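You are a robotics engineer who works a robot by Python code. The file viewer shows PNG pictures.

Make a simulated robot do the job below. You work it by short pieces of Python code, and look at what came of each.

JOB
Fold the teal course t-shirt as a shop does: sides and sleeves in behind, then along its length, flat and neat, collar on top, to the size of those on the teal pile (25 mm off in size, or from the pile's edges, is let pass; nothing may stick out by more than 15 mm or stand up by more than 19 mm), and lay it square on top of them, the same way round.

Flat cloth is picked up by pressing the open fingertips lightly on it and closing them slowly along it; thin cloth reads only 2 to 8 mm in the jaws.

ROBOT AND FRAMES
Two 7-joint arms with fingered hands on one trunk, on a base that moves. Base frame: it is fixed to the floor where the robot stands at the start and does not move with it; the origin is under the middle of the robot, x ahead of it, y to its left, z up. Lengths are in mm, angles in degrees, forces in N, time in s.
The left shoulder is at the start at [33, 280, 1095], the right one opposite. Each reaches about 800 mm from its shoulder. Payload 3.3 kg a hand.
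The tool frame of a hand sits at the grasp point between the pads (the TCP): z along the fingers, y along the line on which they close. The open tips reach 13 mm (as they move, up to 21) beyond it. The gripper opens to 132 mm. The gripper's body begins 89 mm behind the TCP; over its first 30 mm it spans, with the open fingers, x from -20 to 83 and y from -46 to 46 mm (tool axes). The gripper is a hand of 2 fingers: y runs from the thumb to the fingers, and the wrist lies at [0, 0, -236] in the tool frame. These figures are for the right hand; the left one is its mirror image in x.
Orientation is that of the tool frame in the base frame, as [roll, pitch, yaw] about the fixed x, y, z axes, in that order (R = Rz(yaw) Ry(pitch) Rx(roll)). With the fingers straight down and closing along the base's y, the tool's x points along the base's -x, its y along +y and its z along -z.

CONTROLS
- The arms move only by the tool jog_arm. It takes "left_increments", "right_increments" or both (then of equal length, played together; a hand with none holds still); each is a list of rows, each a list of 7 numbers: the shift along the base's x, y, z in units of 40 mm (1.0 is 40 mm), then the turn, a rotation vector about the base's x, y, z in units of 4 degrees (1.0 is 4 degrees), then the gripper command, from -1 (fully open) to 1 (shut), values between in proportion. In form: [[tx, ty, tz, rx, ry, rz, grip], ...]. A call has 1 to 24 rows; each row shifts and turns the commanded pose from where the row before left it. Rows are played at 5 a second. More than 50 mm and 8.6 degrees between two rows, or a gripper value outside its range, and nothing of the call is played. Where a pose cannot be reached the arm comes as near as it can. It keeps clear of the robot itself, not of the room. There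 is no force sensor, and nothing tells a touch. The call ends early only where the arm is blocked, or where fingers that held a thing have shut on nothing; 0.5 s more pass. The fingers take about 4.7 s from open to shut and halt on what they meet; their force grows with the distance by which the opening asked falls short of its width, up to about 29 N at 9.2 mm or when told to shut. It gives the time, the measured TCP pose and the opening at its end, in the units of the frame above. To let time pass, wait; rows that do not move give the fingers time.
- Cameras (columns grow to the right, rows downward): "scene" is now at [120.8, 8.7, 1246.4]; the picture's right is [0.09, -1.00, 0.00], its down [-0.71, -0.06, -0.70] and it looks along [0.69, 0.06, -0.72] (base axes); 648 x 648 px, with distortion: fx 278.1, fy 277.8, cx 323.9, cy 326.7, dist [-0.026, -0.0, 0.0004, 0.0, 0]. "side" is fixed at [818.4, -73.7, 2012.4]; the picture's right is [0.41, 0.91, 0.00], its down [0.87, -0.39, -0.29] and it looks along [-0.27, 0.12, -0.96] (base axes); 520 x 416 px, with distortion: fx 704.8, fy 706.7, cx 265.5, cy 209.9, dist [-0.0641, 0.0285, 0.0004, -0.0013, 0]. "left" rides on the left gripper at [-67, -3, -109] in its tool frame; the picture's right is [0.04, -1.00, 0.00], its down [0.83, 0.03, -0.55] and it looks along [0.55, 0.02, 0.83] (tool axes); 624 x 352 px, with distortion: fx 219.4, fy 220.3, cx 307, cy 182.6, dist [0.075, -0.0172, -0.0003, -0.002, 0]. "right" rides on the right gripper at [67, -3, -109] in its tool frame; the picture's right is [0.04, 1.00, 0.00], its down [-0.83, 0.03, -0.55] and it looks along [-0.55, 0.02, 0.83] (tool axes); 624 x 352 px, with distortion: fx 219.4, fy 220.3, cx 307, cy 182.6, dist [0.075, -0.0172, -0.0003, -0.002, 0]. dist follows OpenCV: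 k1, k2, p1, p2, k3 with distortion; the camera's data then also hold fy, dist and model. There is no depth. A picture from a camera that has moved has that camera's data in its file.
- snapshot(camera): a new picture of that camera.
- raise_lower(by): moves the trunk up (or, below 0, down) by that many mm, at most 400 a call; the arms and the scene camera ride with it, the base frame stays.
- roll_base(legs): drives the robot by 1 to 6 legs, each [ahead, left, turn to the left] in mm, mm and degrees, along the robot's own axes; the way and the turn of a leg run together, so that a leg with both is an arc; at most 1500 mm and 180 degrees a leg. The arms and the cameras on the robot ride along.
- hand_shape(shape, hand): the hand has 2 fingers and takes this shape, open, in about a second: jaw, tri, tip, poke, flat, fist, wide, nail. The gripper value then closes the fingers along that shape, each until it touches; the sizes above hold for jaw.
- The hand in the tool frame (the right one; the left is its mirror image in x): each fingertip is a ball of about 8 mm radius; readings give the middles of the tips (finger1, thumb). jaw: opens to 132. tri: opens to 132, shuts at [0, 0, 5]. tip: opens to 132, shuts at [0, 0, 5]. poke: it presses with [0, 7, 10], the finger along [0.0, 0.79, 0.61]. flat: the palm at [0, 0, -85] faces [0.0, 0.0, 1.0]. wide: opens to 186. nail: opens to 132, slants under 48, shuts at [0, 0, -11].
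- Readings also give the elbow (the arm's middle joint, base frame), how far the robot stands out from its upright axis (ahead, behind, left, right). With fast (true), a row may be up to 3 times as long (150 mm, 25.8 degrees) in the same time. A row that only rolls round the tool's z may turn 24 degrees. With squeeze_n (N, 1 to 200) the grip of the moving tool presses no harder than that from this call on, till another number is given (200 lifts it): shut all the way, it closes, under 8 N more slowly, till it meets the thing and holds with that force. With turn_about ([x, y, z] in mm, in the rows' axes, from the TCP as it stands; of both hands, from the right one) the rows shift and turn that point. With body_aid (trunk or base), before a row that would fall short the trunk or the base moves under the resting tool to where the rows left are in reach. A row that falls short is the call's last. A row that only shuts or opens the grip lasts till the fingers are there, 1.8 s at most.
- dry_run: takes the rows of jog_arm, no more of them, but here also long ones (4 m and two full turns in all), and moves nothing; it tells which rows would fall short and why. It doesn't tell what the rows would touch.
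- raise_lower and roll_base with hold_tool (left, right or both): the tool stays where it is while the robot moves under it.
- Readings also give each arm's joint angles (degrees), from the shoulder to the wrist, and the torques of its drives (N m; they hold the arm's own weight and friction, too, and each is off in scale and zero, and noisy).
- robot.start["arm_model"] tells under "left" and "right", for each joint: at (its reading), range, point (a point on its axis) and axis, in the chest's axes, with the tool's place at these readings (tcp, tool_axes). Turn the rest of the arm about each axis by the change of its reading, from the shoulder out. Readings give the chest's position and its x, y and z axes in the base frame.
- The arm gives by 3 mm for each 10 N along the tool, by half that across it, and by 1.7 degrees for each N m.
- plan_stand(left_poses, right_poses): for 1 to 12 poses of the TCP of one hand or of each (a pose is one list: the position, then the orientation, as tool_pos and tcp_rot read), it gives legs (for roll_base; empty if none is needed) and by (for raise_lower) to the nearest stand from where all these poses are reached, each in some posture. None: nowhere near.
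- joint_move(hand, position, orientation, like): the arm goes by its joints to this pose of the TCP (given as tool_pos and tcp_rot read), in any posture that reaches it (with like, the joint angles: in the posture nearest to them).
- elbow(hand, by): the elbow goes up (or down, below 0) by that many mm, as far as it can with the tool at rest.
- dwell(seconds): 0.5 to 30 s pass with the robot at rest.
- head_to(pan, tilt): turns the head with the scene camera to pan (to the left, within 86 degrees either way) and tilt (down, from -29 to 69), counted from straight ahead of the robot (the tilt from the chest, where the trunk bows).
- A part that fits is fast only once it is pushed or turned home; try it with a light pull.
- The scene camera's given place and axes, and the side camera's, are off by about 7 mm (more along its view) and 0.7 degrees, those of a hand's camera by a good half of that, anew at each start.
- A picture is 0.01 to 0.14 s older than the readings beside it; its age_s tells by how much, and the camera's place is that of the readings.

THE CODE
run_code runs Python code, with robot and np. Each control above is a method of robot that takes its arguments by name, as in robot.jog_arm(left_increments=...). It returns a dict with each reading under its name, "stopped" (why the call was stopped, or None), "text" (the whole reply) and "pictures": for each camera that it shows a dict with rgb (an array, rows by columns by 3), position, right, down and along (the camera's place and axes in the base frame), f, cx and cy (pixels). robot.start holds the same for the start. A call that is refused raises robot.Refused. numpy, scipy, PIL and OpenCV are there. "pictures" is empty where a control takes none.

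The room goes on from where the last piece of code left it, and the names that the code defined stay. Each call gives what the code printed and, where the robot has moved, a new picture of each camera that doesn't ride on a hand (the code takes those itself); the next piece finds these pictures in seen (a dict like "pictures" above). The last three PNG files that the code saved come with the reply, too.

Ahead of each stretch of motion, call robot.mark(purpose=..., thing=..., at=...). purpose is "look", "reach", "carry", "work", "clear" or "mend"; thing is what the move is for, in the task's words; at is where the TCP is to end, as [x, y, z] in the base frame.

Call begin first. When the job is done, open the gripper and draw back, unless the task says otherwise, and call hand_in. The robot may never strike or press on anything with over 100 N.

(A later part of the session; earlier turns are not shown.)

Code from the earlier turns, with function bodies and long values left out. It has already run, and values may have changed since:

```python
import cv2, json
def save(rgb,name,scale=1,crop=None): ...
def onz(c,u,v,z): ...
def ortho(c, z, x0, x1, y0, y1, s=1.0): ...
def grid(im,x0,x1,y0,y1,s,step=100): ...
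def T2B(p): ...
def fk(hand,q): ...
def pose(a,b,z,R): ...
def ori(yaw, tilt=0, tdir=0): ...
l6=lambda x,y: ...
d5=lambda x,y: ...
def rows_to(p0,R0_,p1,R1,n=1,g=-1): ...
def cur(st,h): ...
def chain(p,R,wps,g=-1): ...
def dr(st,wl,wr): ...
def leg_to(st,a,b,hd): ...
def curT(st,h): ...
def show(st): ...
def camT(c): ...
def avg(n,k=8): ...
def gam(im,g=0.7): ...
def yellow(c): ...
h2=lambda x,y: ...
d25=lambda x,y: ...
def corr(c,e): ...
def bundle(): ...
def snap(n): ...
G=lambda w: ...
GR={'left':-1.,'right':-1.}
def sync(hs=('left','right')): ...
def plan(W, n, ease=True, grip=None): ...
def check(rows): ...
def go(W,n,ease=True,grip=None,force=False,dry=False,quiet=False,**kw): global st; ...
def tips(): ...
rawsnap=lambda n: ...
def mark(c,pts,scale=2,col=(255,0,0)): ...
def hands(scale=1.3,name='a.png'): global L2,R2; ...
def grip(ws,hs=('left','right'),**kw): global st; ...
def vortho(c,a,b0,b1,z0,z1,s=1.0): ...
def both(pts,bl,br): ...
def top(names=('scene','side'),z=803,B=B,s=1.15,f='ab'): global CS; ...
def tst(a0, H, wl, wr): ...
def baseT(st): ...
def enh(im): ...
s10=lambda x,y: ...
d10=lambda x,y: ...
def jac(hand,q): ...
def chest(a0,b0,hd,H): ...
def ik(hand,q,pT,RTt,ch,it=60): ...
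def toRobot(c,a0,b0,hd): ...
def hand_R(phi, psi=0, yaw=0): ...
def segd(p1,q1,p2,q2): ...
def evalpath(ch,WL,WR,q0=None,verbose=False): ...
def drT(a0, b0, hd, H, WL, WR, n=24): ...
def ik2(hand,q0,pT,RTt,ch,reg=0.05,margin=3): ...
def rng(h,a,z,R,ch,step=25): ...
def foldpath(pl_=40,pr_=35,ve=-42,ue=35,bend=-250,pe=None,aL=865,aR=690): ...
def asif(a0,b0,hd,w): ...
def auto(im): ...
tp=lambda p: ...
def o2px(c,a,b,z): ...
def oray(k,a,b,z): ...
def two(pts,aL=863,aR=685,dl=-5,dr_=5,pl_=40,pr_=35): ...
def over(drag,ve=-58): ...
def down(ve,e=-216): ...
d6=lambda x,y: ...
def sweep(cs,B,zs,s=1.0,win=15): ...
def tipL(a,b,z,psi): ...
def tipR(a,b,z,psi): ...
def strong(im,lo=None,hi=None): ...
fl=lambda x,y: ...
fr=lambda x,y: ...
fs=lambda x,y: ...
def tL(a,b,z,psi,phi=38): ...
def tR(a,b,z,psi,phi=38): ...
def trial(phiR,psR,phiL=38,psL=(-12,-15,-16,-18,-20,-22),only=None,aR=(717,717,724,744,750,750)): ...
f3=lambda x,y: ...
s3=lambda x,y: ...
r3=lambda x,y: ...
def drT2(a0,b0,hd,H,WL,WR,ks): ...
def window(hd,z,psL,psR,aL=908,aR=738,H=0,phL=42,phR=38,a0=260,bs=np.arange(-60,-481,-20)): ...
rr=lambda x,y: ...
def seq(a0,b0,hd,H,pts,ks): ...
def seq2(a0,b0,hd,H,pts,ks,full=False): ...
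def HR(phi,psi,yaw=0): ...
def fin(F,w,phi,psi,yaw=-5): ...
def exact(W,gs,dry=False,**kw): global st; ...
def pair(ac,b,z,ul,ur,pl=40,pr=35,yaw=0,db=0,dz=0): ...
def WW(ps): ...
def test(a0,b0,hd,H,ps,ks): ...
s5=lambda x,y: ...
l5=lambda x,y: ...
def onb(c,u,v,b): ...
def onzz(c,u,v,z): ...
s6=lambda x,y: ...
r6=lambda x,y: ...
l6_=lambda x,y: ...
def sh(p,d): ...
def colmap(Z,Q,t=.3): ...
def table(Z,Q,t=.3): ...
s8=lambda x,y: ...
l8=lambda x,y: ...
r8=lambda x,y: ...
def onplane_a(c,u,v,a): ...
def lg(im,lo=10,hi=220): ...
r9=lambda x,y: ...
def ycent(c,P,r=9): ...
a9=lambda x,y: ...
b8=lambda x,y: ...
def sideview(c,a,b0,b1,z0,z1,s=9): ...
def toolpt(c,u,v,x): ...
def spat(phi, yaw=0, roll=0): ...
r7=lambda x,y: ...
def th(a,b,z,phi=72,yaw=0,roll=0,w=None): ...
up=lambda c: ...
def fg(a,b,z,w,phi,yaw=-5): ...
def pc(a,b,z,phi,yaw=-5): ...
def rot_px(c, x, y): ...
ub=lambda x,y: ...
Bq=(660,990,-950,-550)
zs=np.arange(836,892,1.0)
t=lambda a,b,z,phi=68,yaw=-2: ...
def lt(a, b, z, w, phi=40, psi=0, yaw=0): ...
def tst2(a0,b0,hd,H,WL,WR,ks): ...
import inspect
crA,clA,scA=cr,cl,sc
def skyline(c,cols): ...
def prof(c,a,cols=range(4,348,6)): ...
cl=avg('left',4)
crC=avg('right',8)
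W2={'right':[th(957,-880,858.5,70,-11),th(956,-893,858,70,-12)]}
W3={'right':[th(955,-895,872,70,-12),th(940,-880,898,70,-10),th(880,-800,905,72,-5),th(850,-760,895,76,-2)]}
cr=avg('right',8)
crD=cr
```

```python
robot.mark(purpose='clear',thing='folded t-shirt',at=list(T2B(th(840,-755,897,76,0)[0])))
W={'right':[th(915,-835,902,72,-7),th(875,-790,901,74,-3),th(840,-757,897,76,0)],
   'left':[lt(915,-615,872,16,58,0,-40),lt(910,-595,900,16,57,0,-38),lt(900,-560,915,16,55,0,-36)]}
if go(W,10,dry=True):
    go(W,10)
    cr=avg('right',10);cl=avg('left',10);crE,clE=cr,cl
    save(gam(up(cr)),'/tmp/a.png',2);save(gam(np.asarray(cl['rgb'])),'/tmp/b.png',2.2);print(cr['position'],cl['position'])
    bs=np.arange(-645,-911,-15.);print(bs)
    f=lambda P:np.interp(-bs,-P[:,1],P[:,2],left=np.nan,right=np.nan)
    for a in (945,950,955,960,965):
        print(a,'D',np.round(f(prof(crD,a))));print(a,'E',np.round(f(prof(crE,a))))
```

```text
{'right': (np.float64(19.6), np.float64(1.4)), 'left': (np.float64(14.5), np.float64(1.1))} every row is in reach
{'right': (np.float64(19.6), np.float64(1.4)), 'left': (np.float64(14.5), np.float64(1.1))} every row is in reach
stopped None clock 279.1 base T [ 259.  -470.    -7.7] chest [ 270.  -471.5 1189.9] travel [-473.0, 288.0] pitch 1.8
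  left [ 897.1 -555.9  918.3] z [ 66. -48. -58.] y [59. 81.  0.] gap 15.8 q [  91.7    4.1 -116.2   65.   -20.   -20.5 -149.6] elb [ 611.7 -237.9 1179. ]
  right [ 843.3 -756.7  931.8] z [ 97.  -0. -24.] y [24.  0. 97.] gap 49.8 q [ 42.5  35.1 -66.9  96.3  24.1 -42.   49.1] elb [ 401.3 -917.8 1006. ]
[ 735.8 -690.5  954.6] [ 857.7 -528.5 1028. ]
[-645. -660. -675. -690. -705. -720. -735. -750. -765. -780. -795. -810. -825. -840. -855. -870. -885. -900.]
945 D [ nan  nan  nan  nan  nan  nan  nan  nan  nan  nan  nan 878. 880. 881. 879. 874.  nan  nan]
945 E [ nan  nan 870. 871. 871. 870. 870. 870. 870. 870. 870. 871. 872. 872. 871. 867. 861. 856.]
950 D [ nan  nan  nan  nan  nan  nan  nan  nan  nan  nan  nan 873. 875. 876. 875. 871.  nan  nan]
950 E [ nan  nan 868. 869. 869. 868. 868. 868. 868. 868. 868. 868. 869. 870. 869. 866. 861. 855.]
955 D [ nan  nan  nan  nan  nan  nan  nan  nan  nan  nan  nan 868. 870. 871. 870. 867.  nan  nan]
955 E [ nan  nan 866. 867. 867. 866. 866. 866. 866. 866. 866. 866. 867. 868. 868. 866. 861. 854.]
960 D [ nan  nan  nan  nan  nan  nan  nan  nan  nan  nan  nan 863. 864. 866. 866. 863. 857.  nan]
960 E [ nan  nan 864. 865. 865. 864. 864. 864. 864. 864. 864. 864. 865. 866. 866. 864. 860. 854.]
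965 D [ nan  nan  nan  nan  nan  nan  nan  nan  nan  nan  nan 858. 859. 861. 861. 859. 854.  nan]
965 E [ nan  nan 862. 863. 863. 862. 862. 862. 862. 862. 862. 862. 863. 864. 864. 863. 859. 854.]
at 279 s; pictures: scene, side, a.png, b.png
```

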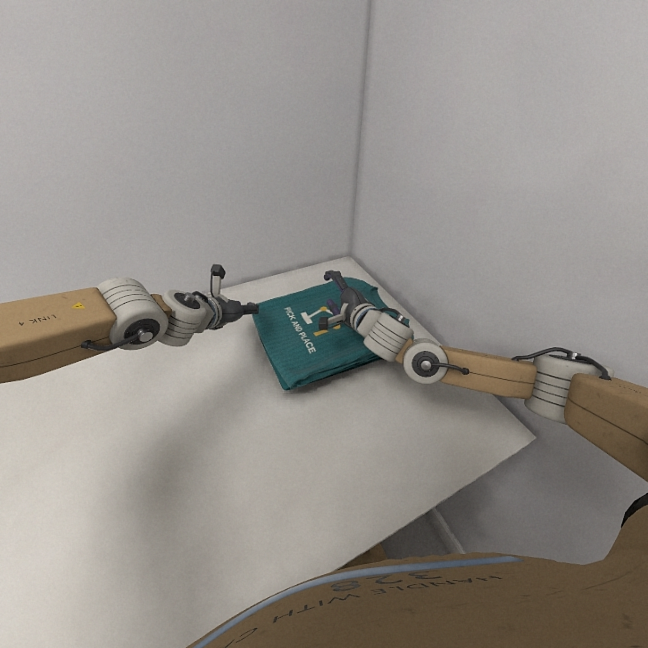

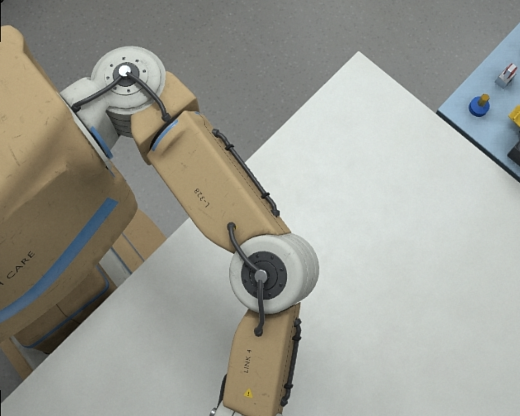

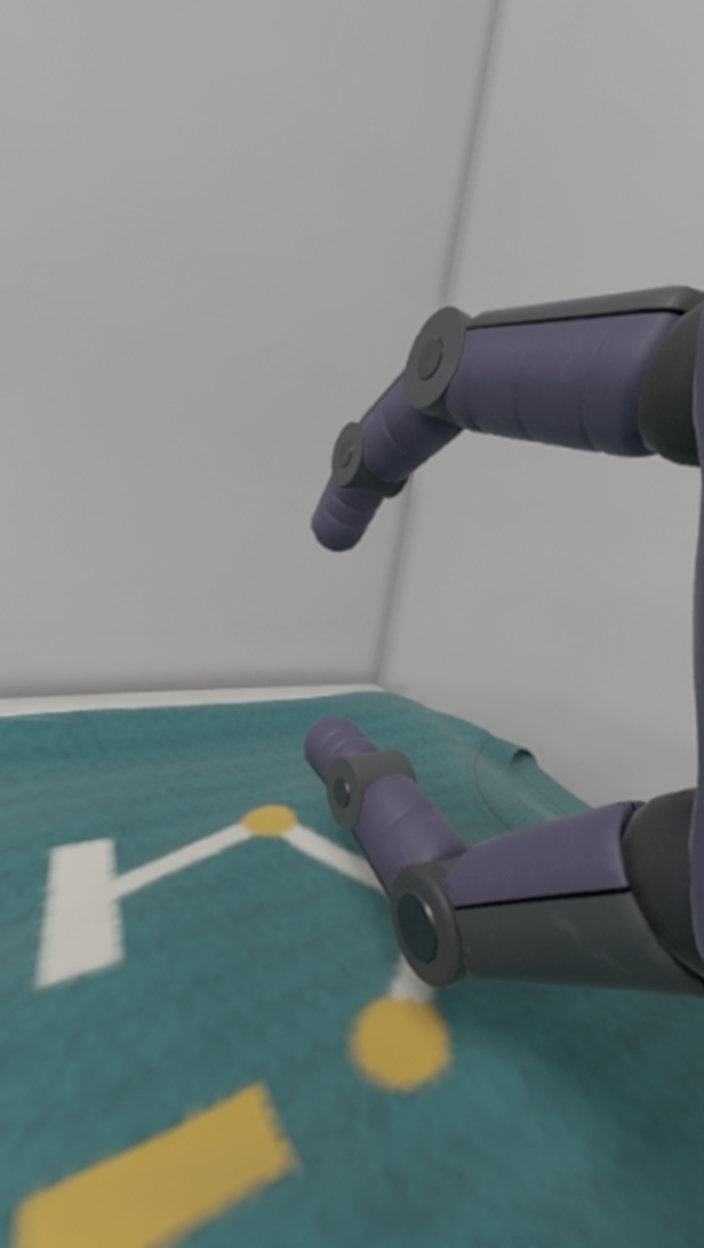

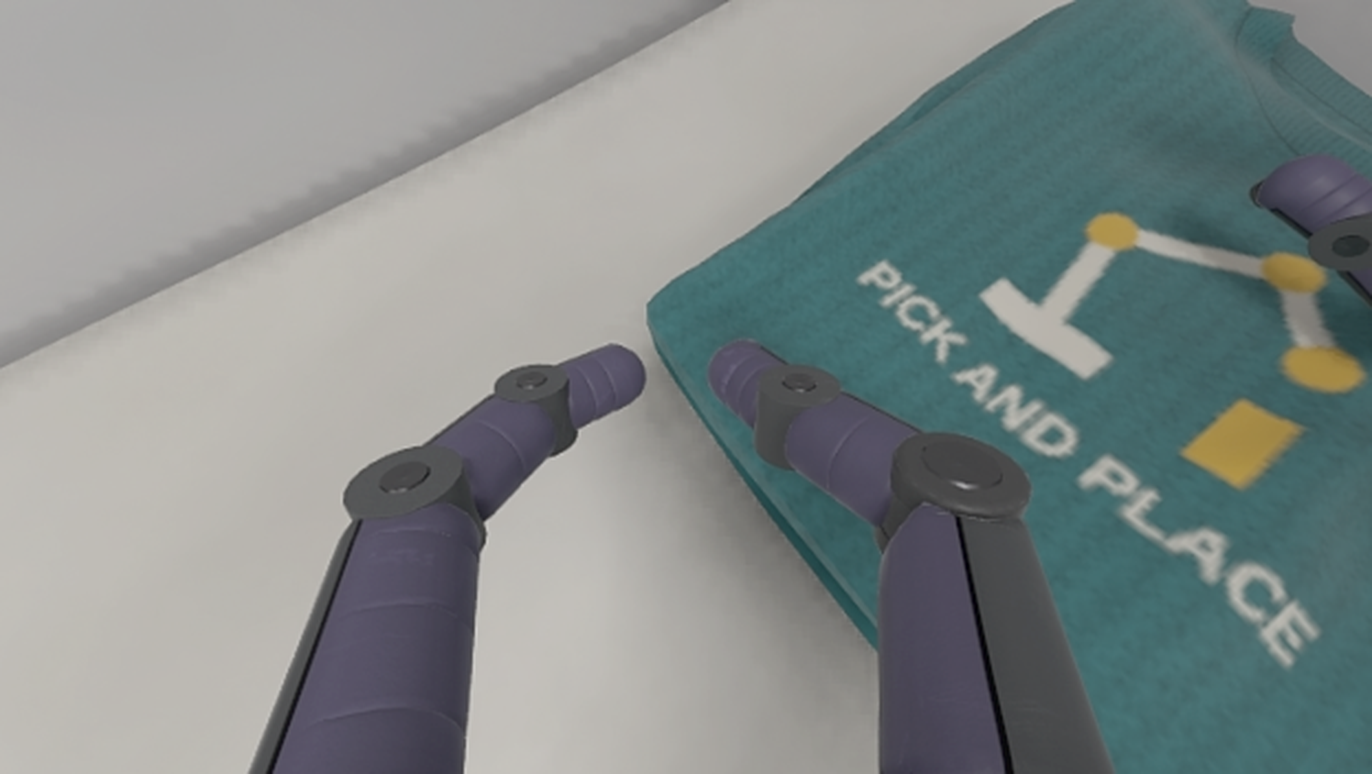

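```python
robot.mark(purpose='clear',thing='folded t-shirt',at=list(T2B(th(770,-650,905,74,10)[0])))
W={'right':[th(805,-705,900,75,5),th(770,-650,905,74,10)],
   'left':[lt(865,-515,935,16,56,0,-36),lt(830,-470,950,16,58,0,-36)]}
if go(W,8,dry=True):
    go(W,8,grip={'left':G(70)})
    cr=avg('right',10);cl=avg('left',10);crF,clF=cr,cl
    save(gam(up(cr)),'/tmp/a.png',2);save(gam(np.asarray(cl['rgb'])),'/tmp/b.png',2.2);print(cr['position'],cl['position'])
    bs=np.arange(-570,-911,-15.);print(bs)
    for a in (935,945,950,955,960):
        print(a,'F',np.round(f(prof(crF,a))))
```

```text
{'right': (np.float64(20.0), np.float64(1.6)), 'left': (np.float64(19.3), np.float64(0.6))} every row is in reach
{'right': (np.float64(20.0), np.float64(1.6)), 'left': (np.float64(19.3), np.float64(0.6))} every row is in reach
stopped None clock 281.6 base T [ 258.7 -469.    -7.7] chest [ 269.5 -470.4 1190.4] travel [-473.0, 288.0] pitch 1.7
  left [ 826.5 -465.8  952.8] z [ 69. -50. -53.] y [59. 81.  0.] gap 69.2 q [  99.6   26.8 -118.5  104.4  -17.6  -38.3 -149.1] elb [ 605.  -123.2 1215. ]
  right [ 774.1 -648.3  940.4] z [ 95.  17. -27.] y [27.  5. 96.] gap 49.8 q [ 39.4  31.6 -73.8 112.1  33.3 -50.1  35.8] elb [ 395.7 -900.2  988. ]
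[ 657.5 -602.1  966.7] [ 782.2 -435.5 1059.9]
[-570. -585. -600. -615. -630. -645. -660. -675. -690. -705. -720. -735. -750. -765. -780. -795. -810. -825. -840. -855. -870. -885. -900.]
935 F [841. 869. 872. 873. 874. 874. 873. 873. 874. 873. 873. 872. 872. 872. 872. 872. 873. 874. 874. 871. 866. 860. 857.]
945 F [840. 866. 868. 869. 871. 871. 870. 869. 870. 870. 870. 869. 868. 868. 869. 869. 869. 870. 871. 870. 866. 860. 855.]
950 F [839. 864. 866. 868. 869. 869. 869. 868. 868. 869. 868. 867. 867. 867. 867. 867. 867. 868. 869. 869. 866. 860. 854.]
955 F [839. 863. 865. 866. 867. 868. 867. 866. 867. 867. 867. 866. 865. 865. 865. 866. 866. 866. 867. 867. 865. 860. 854.]
960 F [838. 861. 863. 864. 865. 866. 865. 864. 865. 865. 865. 865. 863. 863. 863. 864. 864. 864. 865. 866. 864. 860. 854.]
at 282 s; pictures: scene, side, a.png, b.png
```

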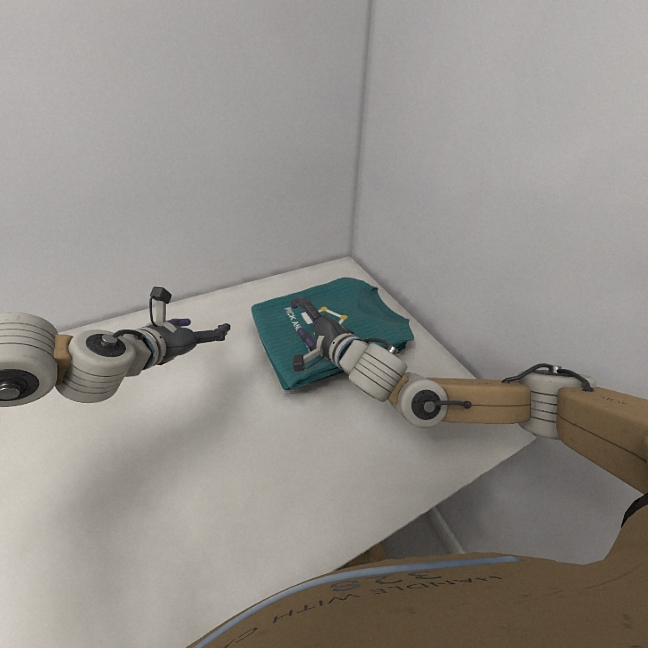

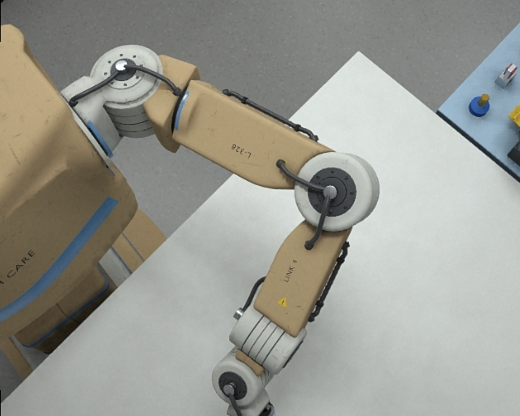

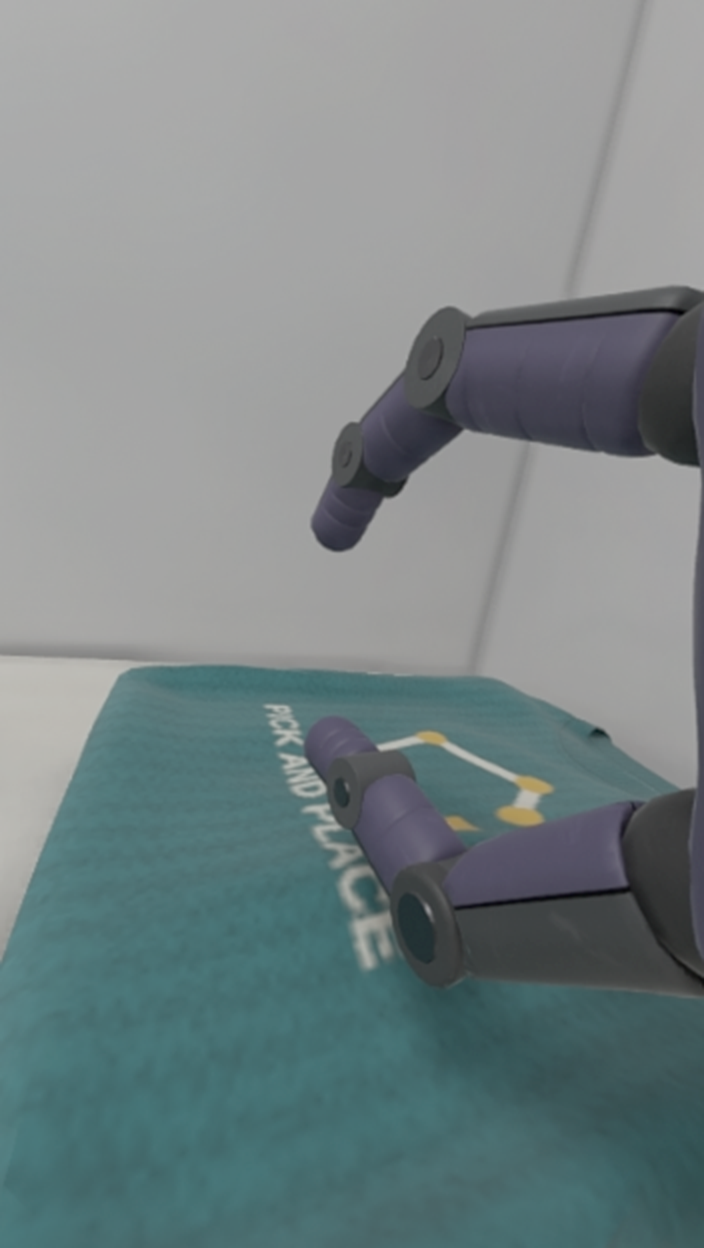

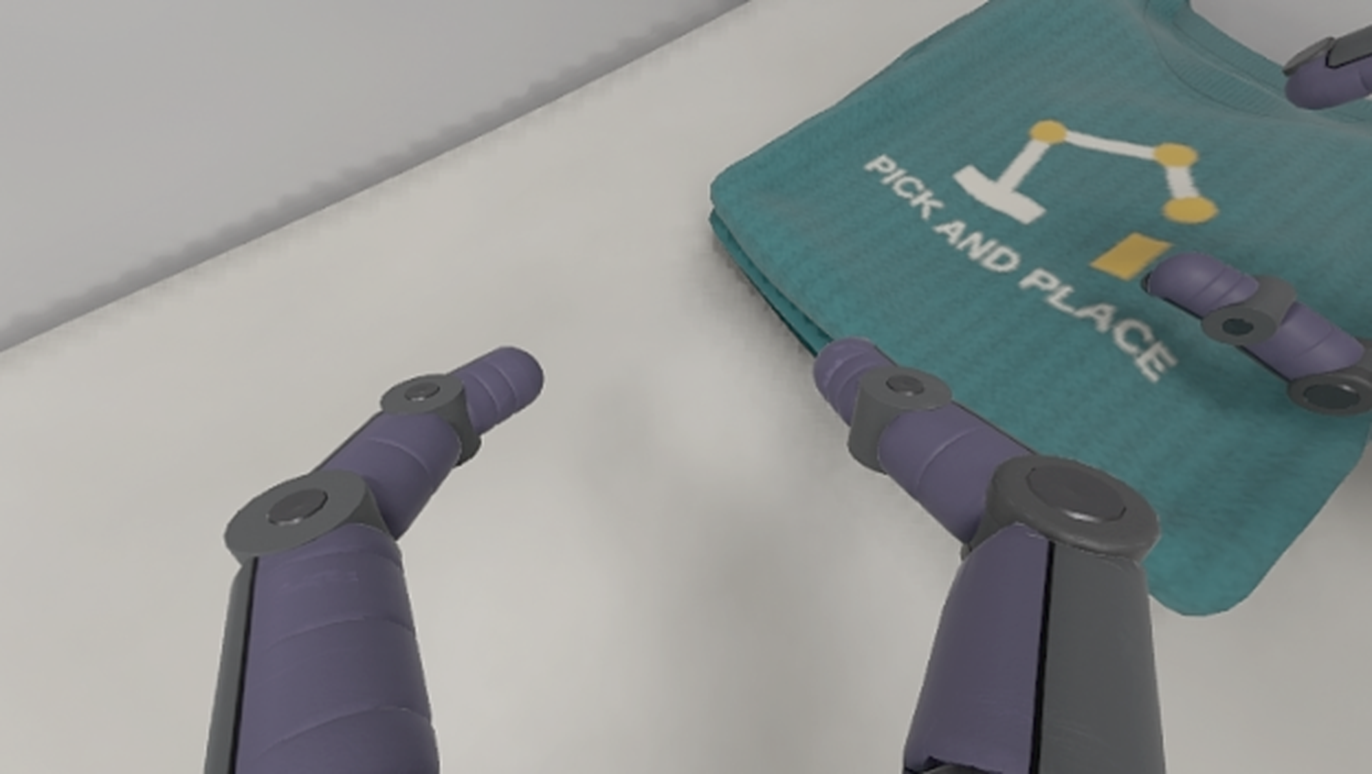

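```python
Rr=spat(66,22)
W={'right':[(np.array([735,-595,975.]),spat(70,16)),(np.array([690,-520,1010.]),Rr)],
   'left':[lt(795,-405,975,16,56,0,-33),lt(765,-335,1000,16,54,0,-30)]}
rows,path=plan(W,10)
print(go(W,10,dry=True))
d=robot.dry_run(**{h+'_increments':r.tolist() for h,r in rows.items()});print(d['text'][:1500])
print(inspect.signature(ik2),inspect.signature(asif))
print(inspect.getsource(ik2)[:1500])
```

```text
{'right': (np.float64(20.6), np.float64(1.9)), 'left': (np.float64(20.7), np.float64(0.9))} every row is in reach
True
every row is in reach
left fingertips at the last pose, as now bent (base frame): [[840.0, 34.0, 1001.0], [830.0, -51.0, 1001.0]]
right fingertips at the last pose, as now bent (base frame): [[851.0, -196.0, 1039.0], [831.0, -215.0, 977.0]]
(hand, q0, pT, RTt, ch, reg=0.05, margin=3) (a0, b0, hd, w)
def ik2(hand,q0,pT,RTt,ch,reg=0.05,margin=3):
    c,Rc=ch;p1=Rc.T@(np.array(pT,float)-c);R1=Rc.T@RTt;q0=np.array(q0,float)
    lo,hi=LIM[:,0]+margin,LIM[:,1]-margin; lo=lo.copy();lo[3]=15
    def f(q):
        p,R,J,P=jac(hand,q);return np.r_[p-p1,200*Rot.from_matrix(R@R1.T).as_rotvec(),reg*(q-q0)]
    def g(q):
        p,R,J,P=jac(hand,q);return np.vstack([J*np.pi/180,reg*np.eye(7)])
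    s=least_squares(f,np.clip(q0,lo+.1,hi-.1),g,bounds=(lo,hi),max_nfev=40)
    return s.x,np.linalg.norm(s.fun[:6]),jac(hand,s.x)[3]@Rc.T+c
at 282 s; pictures: scene, side
```

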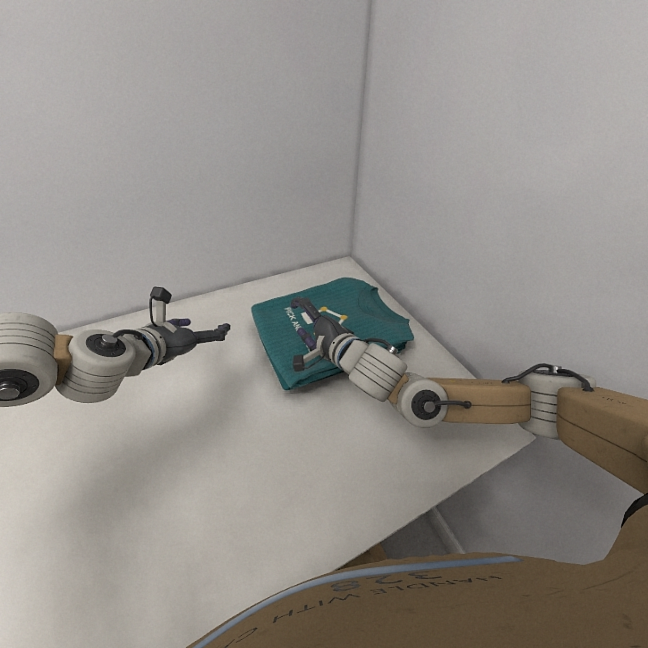

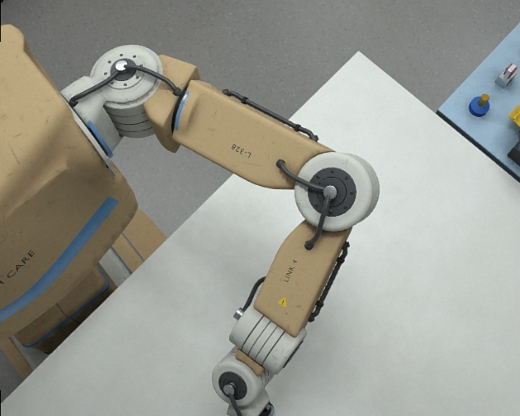

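```python
scF=avg('scene',16)
print(zs[0],zs[-1],len(zs))
Z,Q=sweep([clE,clF],Bq,zs,s=1.5,win=22);table(Z,Q,.35)
print()
Z2,Q2=sweep([clF,scF],Bq,zs,s=1.5,win=28);table(Z2,Q2,.35)
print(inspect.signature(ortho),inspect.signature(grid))
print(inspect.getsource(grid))
```

```text
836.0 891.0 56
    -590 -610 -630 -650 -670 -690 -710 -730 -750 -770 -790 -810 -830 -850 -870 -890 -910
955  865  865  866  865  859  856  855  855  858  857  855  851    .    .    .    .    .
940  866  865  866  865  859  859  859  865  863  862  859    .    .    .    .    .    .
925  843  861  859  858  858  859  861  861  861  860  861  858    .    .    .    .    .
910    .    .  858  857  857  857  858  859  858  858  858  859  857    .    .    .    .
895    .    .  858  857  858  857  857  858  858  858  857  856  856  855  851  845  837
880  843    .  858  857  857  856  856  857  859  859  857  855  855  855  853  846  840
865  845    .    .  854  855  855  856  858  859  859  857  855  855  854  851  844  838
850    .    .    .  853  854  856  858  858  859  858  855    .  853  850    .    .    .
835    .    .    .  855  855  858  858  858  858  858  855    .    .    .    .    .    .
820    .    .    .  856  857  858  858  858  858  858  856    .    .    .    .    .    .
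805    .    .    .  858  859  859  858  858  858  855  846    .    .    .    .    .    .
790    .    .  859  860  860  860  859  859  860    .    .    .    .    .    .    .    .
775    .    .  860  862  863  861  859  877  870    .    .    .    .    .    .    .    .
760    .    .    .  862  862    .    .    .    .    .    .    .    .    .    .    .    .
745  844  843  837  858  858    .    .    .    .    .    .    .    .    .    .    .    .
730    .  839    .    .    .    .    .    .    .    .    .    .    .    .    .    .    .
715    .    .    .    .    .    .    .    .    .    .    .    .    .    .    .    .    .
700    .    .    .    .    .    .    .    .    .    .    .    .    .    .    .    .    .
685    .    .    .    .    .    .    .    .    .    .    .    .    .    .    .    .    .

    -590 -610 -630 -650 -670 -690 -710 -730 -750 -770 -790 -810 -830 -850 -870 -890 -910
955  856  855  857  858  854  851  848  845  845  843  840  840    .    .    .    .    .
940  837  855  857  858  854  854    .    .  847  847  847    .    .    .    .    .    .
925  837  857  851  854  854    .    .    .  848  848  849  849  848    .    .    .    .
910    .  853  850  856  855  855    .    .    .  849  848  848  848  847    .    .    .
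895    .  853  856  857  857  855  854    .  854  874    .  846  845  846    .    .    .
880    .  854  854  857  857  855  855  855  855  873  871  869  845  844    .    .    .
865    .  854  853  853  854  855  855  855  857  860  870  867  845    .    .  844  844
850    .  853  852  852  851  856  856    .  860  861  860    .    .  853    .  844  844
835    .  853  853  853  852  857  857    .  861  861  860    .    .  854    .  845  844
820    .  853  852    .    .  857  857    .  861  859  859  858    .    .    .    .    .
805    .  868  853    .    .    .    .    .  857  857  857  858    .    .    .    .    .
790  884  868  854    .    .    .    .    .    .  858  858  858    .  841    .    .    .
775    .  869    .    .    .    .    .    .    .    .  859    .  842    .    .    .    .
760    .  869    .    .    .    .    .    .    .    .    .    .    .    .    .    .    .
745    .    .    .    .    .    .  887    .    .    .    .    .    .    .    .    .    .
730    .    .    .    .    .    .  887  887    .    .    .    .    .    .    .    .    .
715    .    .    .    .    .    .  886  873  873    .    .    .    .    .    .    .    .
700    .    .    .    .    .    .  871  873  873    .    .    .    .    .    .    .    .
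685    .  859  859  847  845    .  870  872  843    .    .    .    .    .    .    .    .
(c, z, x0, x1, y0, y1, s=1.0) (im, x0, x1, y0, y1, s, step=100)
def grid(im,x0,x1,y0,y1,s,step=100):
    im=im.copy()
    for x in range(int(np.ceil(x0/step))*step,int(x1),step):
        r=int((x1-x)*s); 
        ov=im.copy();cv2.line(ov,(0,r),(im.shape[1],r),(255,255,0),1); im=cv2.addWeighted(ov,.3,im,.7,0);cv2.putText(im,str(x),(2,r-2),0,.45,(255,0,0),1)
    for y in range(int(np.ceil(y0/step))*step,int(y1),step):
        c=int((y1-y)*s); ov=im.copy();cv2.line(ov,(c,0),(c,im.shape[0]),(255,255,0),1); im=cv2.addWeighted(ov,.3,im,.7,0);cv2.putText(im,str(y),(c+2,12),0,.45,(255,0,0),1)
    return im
at 282 s; pictures: none, as the robot has not moved
```

```python
robot.mark(purpose='clear',thing='folded t-shirt on the pile',at=list(T2B(np.array([690,-520,1010.]))))
gr=np.r_[np.full(3,GR['right']),np.full(9,-1.)]
go(W,12,grip={'left':-1.,'right':gr});tips()
cr=avg('right',10);cl=avg('left',10);scG=avg('scene',16);crG,clG=cr,cl
save(gam(up(cr)),'/tmp/a.png',2);save(gam(np.asarray(cl['rgb'])),'/tmp/b.png',2.2);print(cr['position'],cl['position'])
save(gam(np.asarray(scG['rgb'])),'/tmp/c.png',6,crop=(235,260,430,405))
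```

```text
{'right': (np.float64(18.3), np.float64(1.7)), 'left': (np.float64(18.3), np.float64(0.8))} every row is in reach
stopped None clock 285.1 base T [ 258.4 -467.7   -7.7] chest [ 269.1 -469.1 1190.5] travel [-473.0, 288.0] pitch 1.7
  left [ 761.6 -331.1 1003.6] z [ 70. -40. -59.] y [50. 87.  0.] gap 131.7 q [ 114.9   51.7 -119.   132.6  -36.6  -39.1 -136.9] elb [ 537.3   -8.6 1258. ]
  right [ 689.6 -519.  1010.3] z [ 85.  34. -41.] y [38. 15. 91.] gap 132.1 q [ 53.4  18.7 -82.4 128.6  30.2 -80.8  36.8] elb [ 463.1 -846.3 1018. ]
  left tool [[0.0, 73.6, 5.0], [-0.5, -74.1, 5.4]] T [[801.9, -269.4, 1000.7], [728.5, -397.6, 1000.8]] off cmd [-0.4  1.   0.7] tq [6.73, -3.68, 6.73, 0.93, 1.04, -0.43, 0.04]
  right tool [[-0.5, 74.0, 4.8], [0.3, -75.1, 5.5]] T [[721.8, -506.6, 1076.0], [665.8, -528.3, 939.5]] off cmd [-0.4  1.   0.3] tq [10.17, -0.18, 4.8, 3.36, 0.51, 0.56, -0.05]
[ 570.5 -495.9 1051.5] [ 720.7 -309.  1113.9]
at 285 s; pictures: scene, side, a.png, b.png, c.png
```

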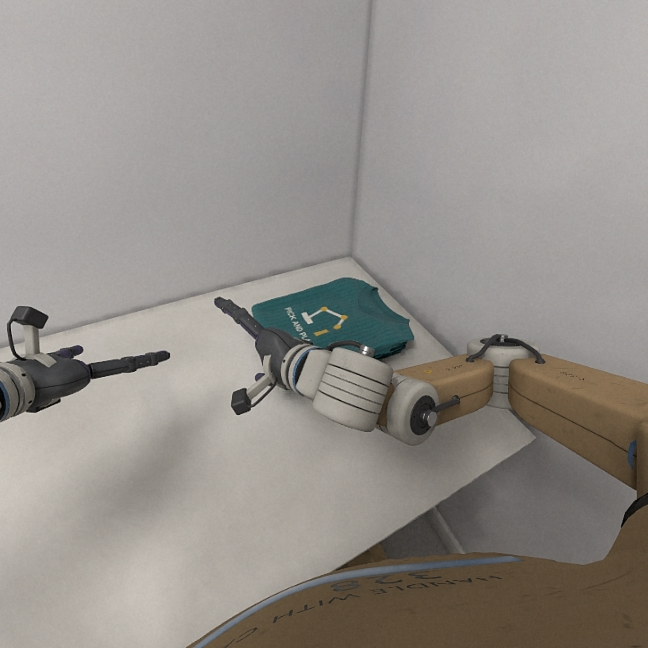

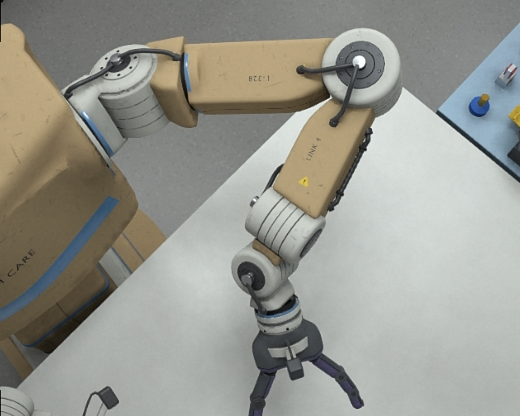

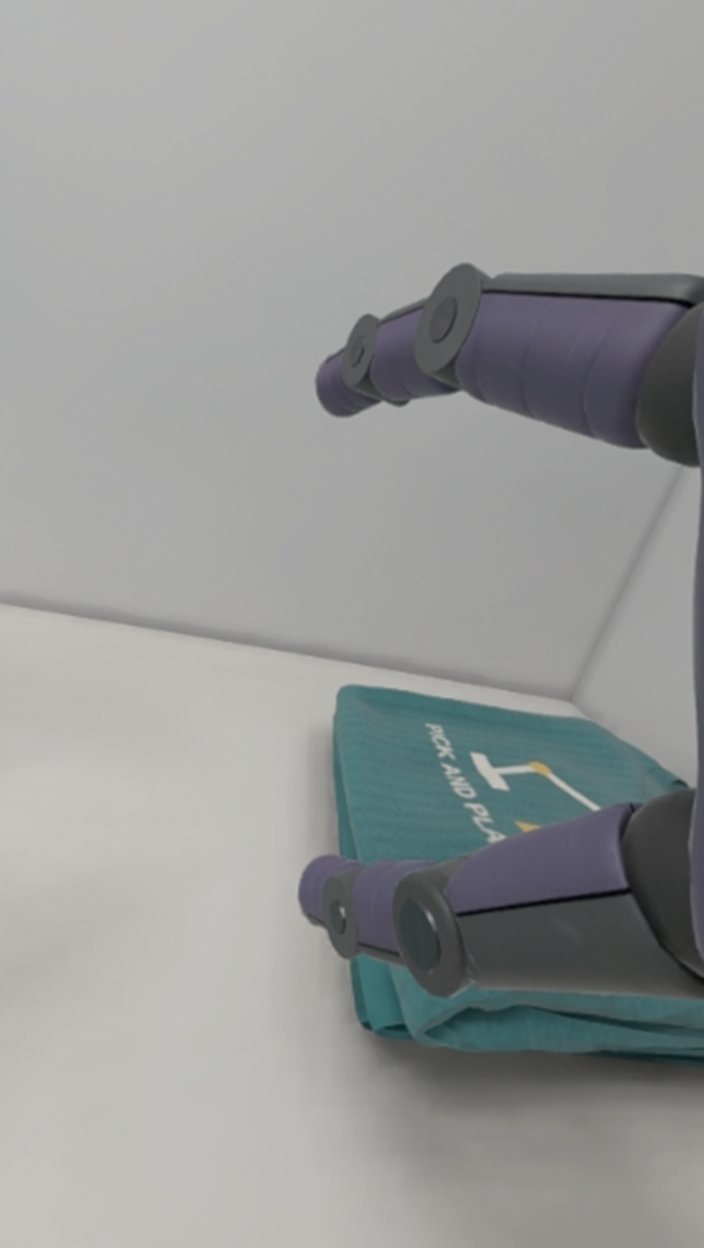

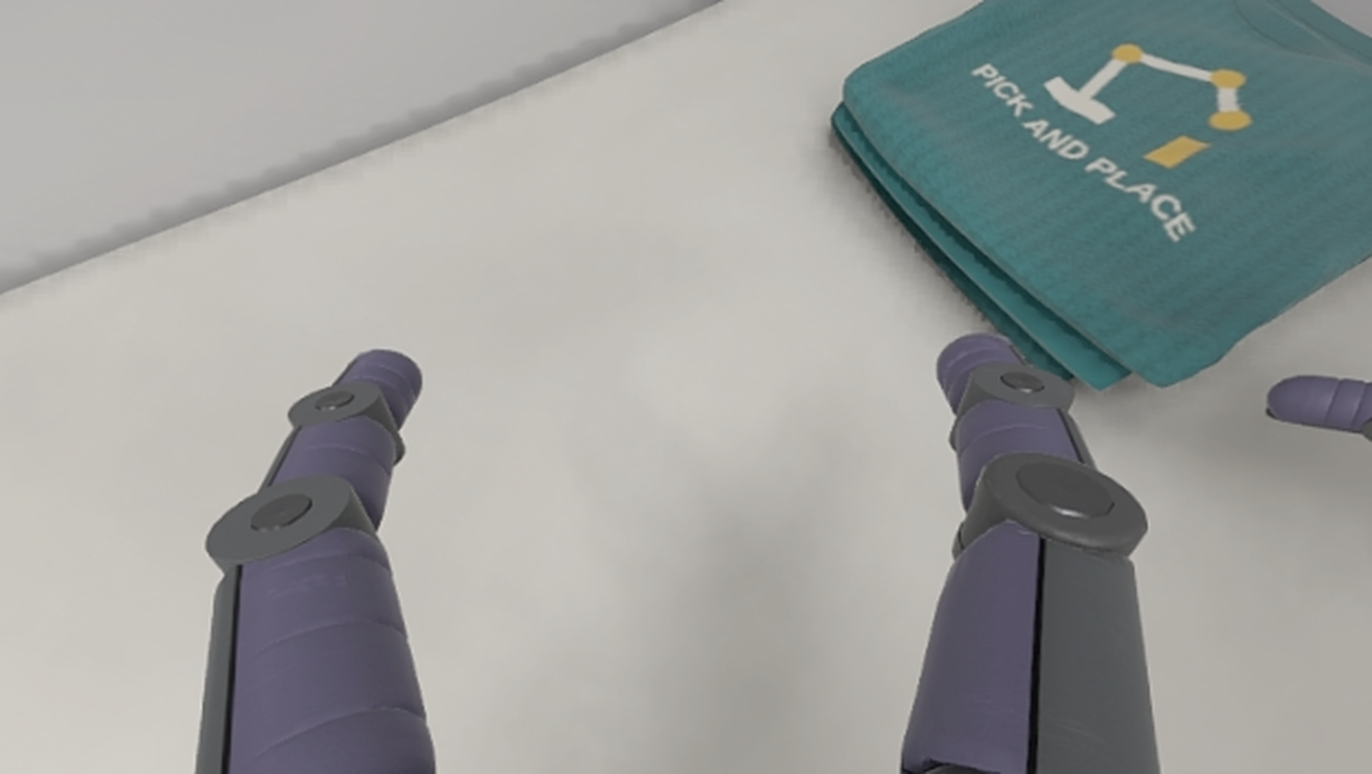

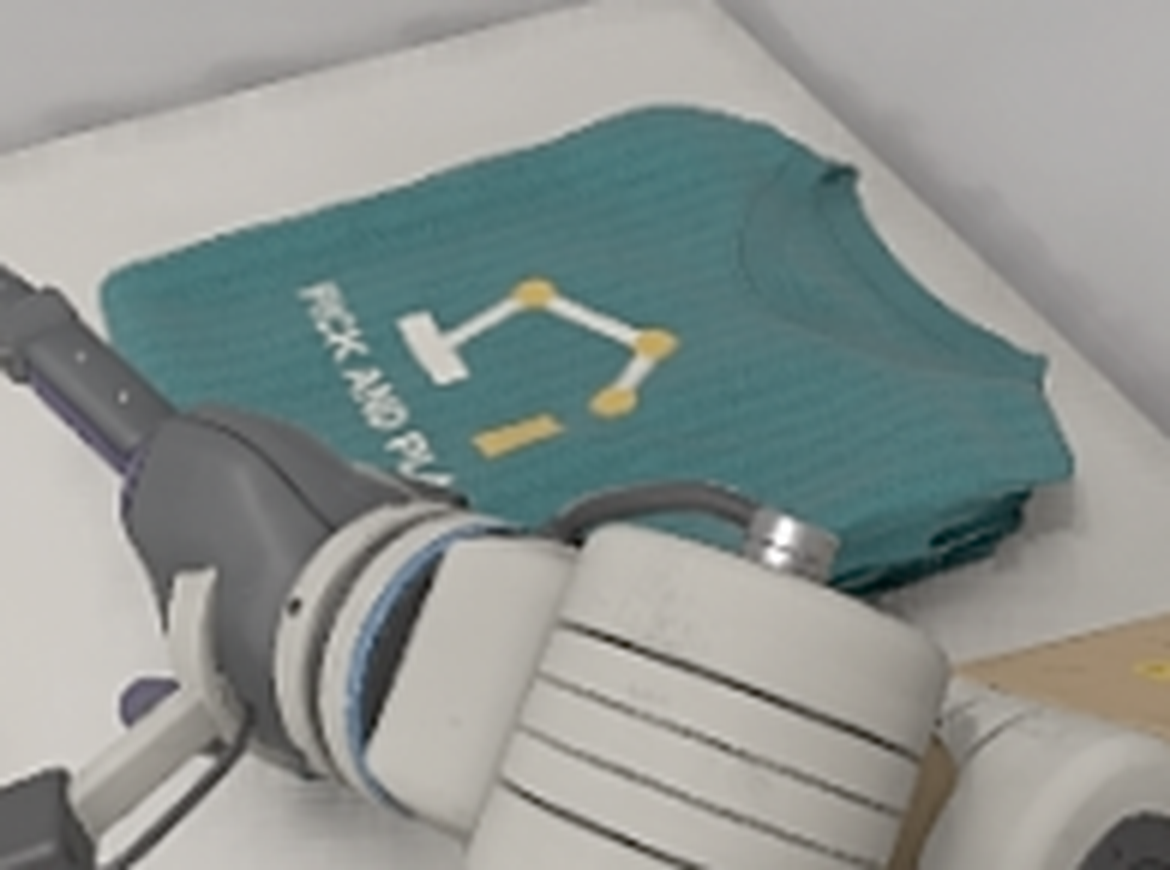

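```python
B=(640,1010,-980,-530)
def ov(c,z,s=2.2):
    im=gam(ortho(c,z,*B,s=s)).astype(np.uint8).copy();im=grid(im,*B,s,50)
    P=[(686,-577),(961,-577),(961,-905),(686,-905),(686,-577)]
    q=[(int((B[3]-b)*s),int((B[1]-a)*s)) for a,b in P]
    for i in range(4): cv2.line(im,q[i],q[i+1],(255,0,0),1)
    return im
save(np.hstack([ov(scA,852),ov(scG,852)]),'/tmp/a.png')
save(np.hstack([ov(clG,850),ov(crG,850)]),'/tmp/b.png')
# near fold corner: shirt vs pile, left and right hand cameras
for nm,c,uv,zz in [('pile corner L',clG,(1102/2.2,388/2.2),(826,832,838)),('shirt corner L',clG,(1160/2.2,385/2.2),(840,850,860)),
                   ('pile corner R',crG,(623-1024/2,362/2),(826,832,838)),('shirt corner R',crG,(623-1040/2,418/2),(840,850,860))]:
    print(nm,[np.round(onz(c,*uv,z)).tolist() for z in zz])
save(gam(up(crG)),'/tmp/c.png',6,crop=(165,465,352,545))
```

```text
pile corner L [[693.0, -582.0, 826.0], [694.0, -576.0, 832.0], [694.0, -571.0, 838.0]]
shirt corner L [[680.0, -596.0, 840.0], [682.0, -585.0, 850.0], [683.0, -575.0, 860.0]]
pile corner R [[698.0, -572.0, 826.0], [694.0, -570.0, 832.0], [691.0, -568.0, 838.0]]
shirt corner R [[684.0, -591.0, 840.0], [679.0, -586.0, 850.0], [673.0, -582.0, 860.0]]
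at 285 s; pictures: a.png, b.png, c.png
```

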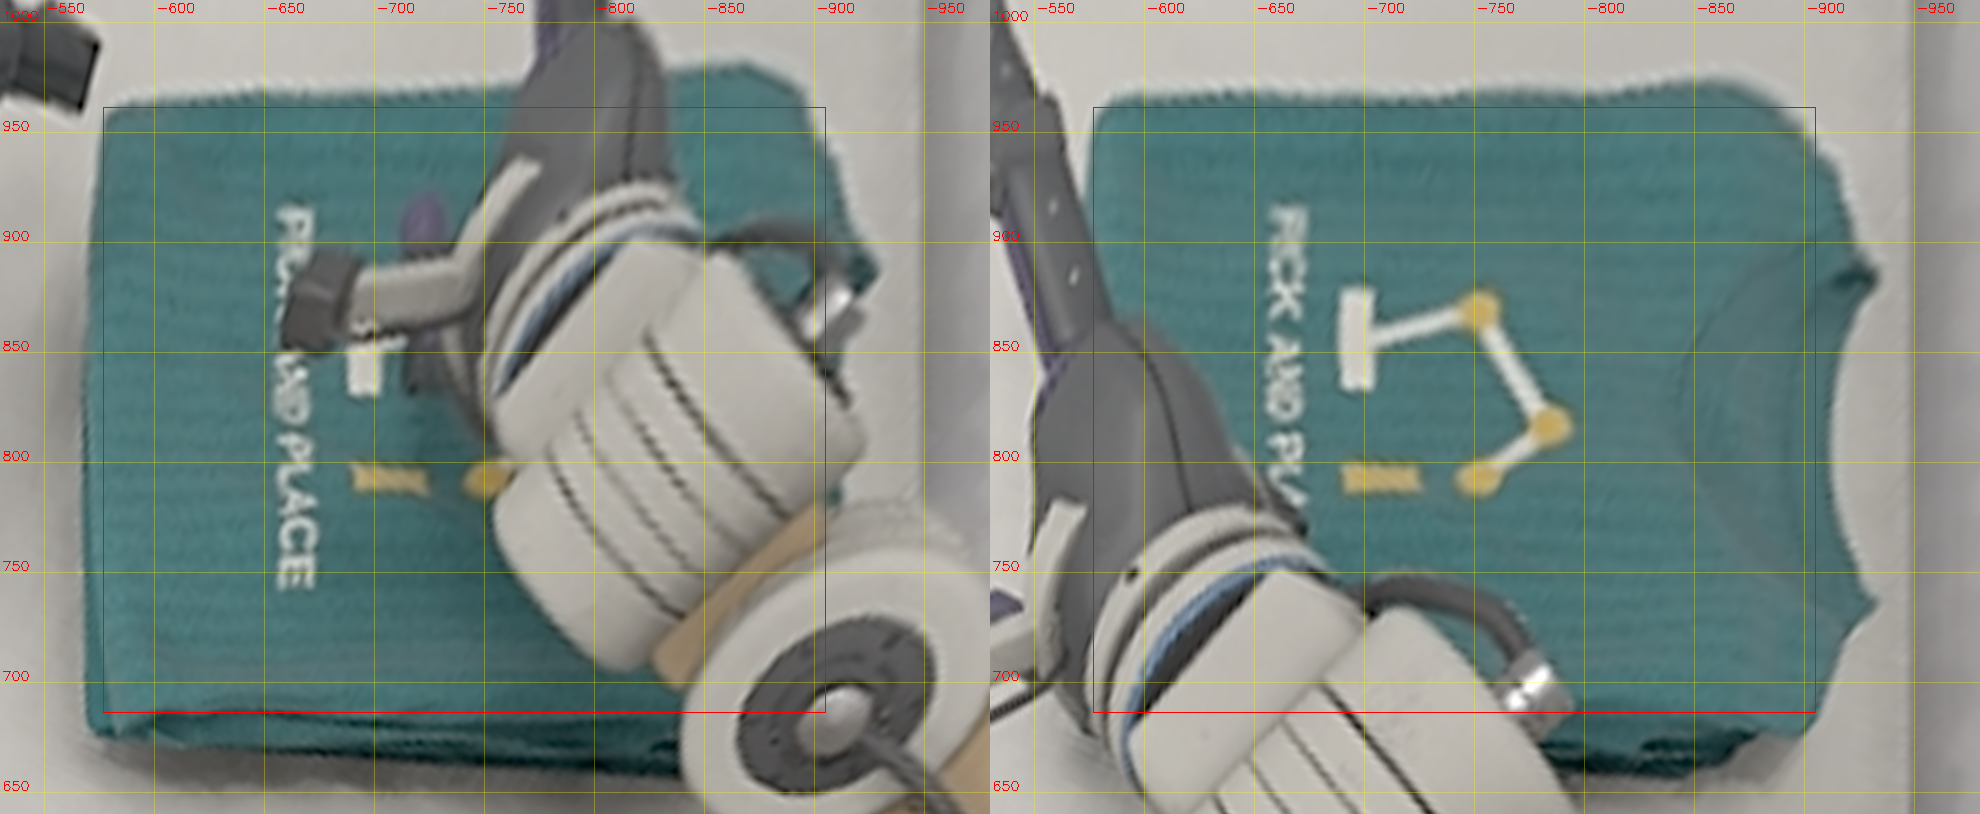

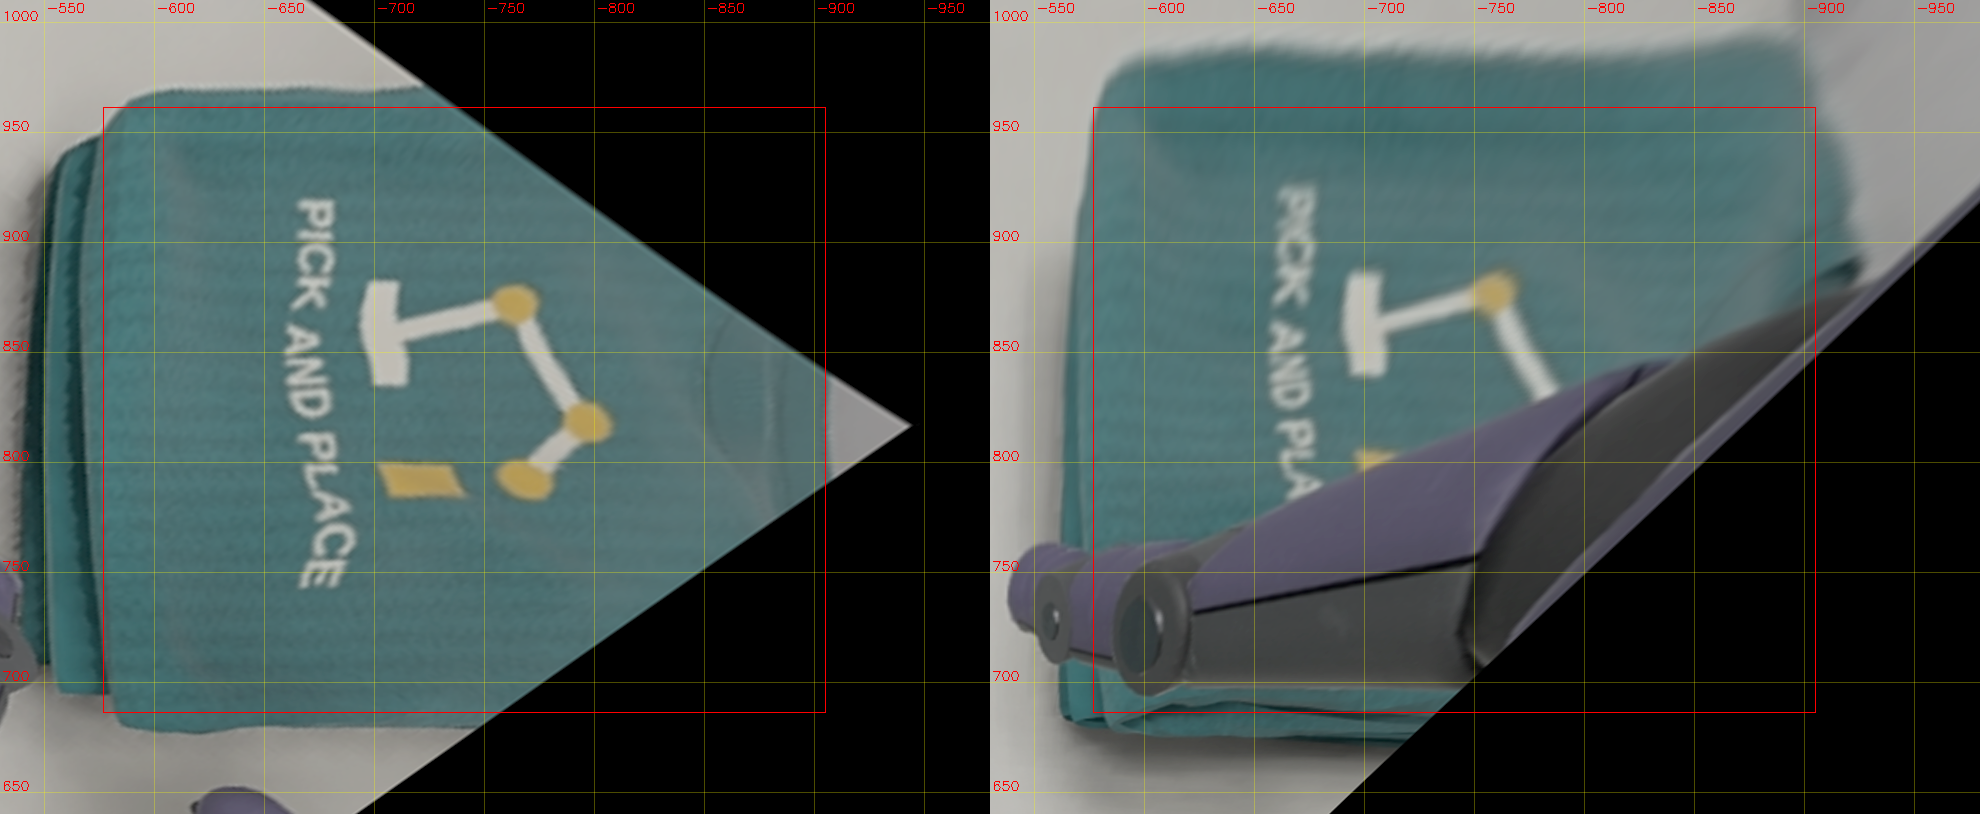

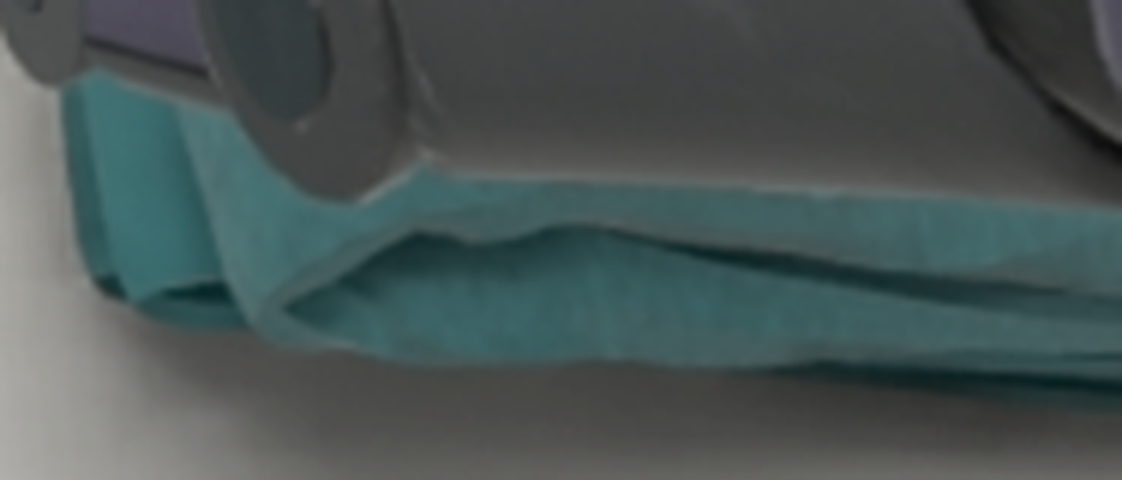

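```python
for x,y in [(420,222),(570,215),(700,228),(900,258)]:
    u,v=623-(465+y/6),165+x/6
    print((x,y),[np.round(onplane_a(crG,u,v,a)).tolist() for a in (679,682,685)])
for x,y in [(1200,370),(1230,350),(1290,305),(1350,268)]:
    print((x,y),[np.round(onz(clG,x/2.2,y/2.2,z)).tolist() for z in (855,865,872)])
save(gam(np.asarray(scG['rgb'])),'/tmp/a.png',1.6)
```

```text
(420, 222) [[679.0, -602.0, 870.0], [682.0, -605.0, 865.0], [685.0, -608.0, 860.0]]
(570, 215) [[679.0, -623.0, 872.0], [682.0, -627.0, 867.0], [685.0, -630.0, 862.0]]
(700, 228) [[679.0, -644.0, 871.0], [682.0, -648.0, 866.0], [685.0, -652.0, 861.0]]
(900, 258) [[679.0, -678.0, 866.0], [682.0, -683.0, 861.0], [685.0, -688.0, 856.0]]
(1200, 370) [[678.0, -604.0, 855.0], [680.0, -592.0, 865.0], [681.0, -584.0, 872.0]]
(1230, 350) [[679.0, -626.0, 855.0], [680.0, -614.0, 865.0], [681.0, -605.0, 872.0]]
(1290, 305) [[681.0, -674.0, 855.0], [683.0, -660.0, 865.0], [684.0, -650.0, 872.0]]
(1350, 268) [[680.0, -721.0, 855.0], [682.0, -705.0, 865.0], [683.0, -694.0, 872.0]]
at 285 s; pictures: a.png
```

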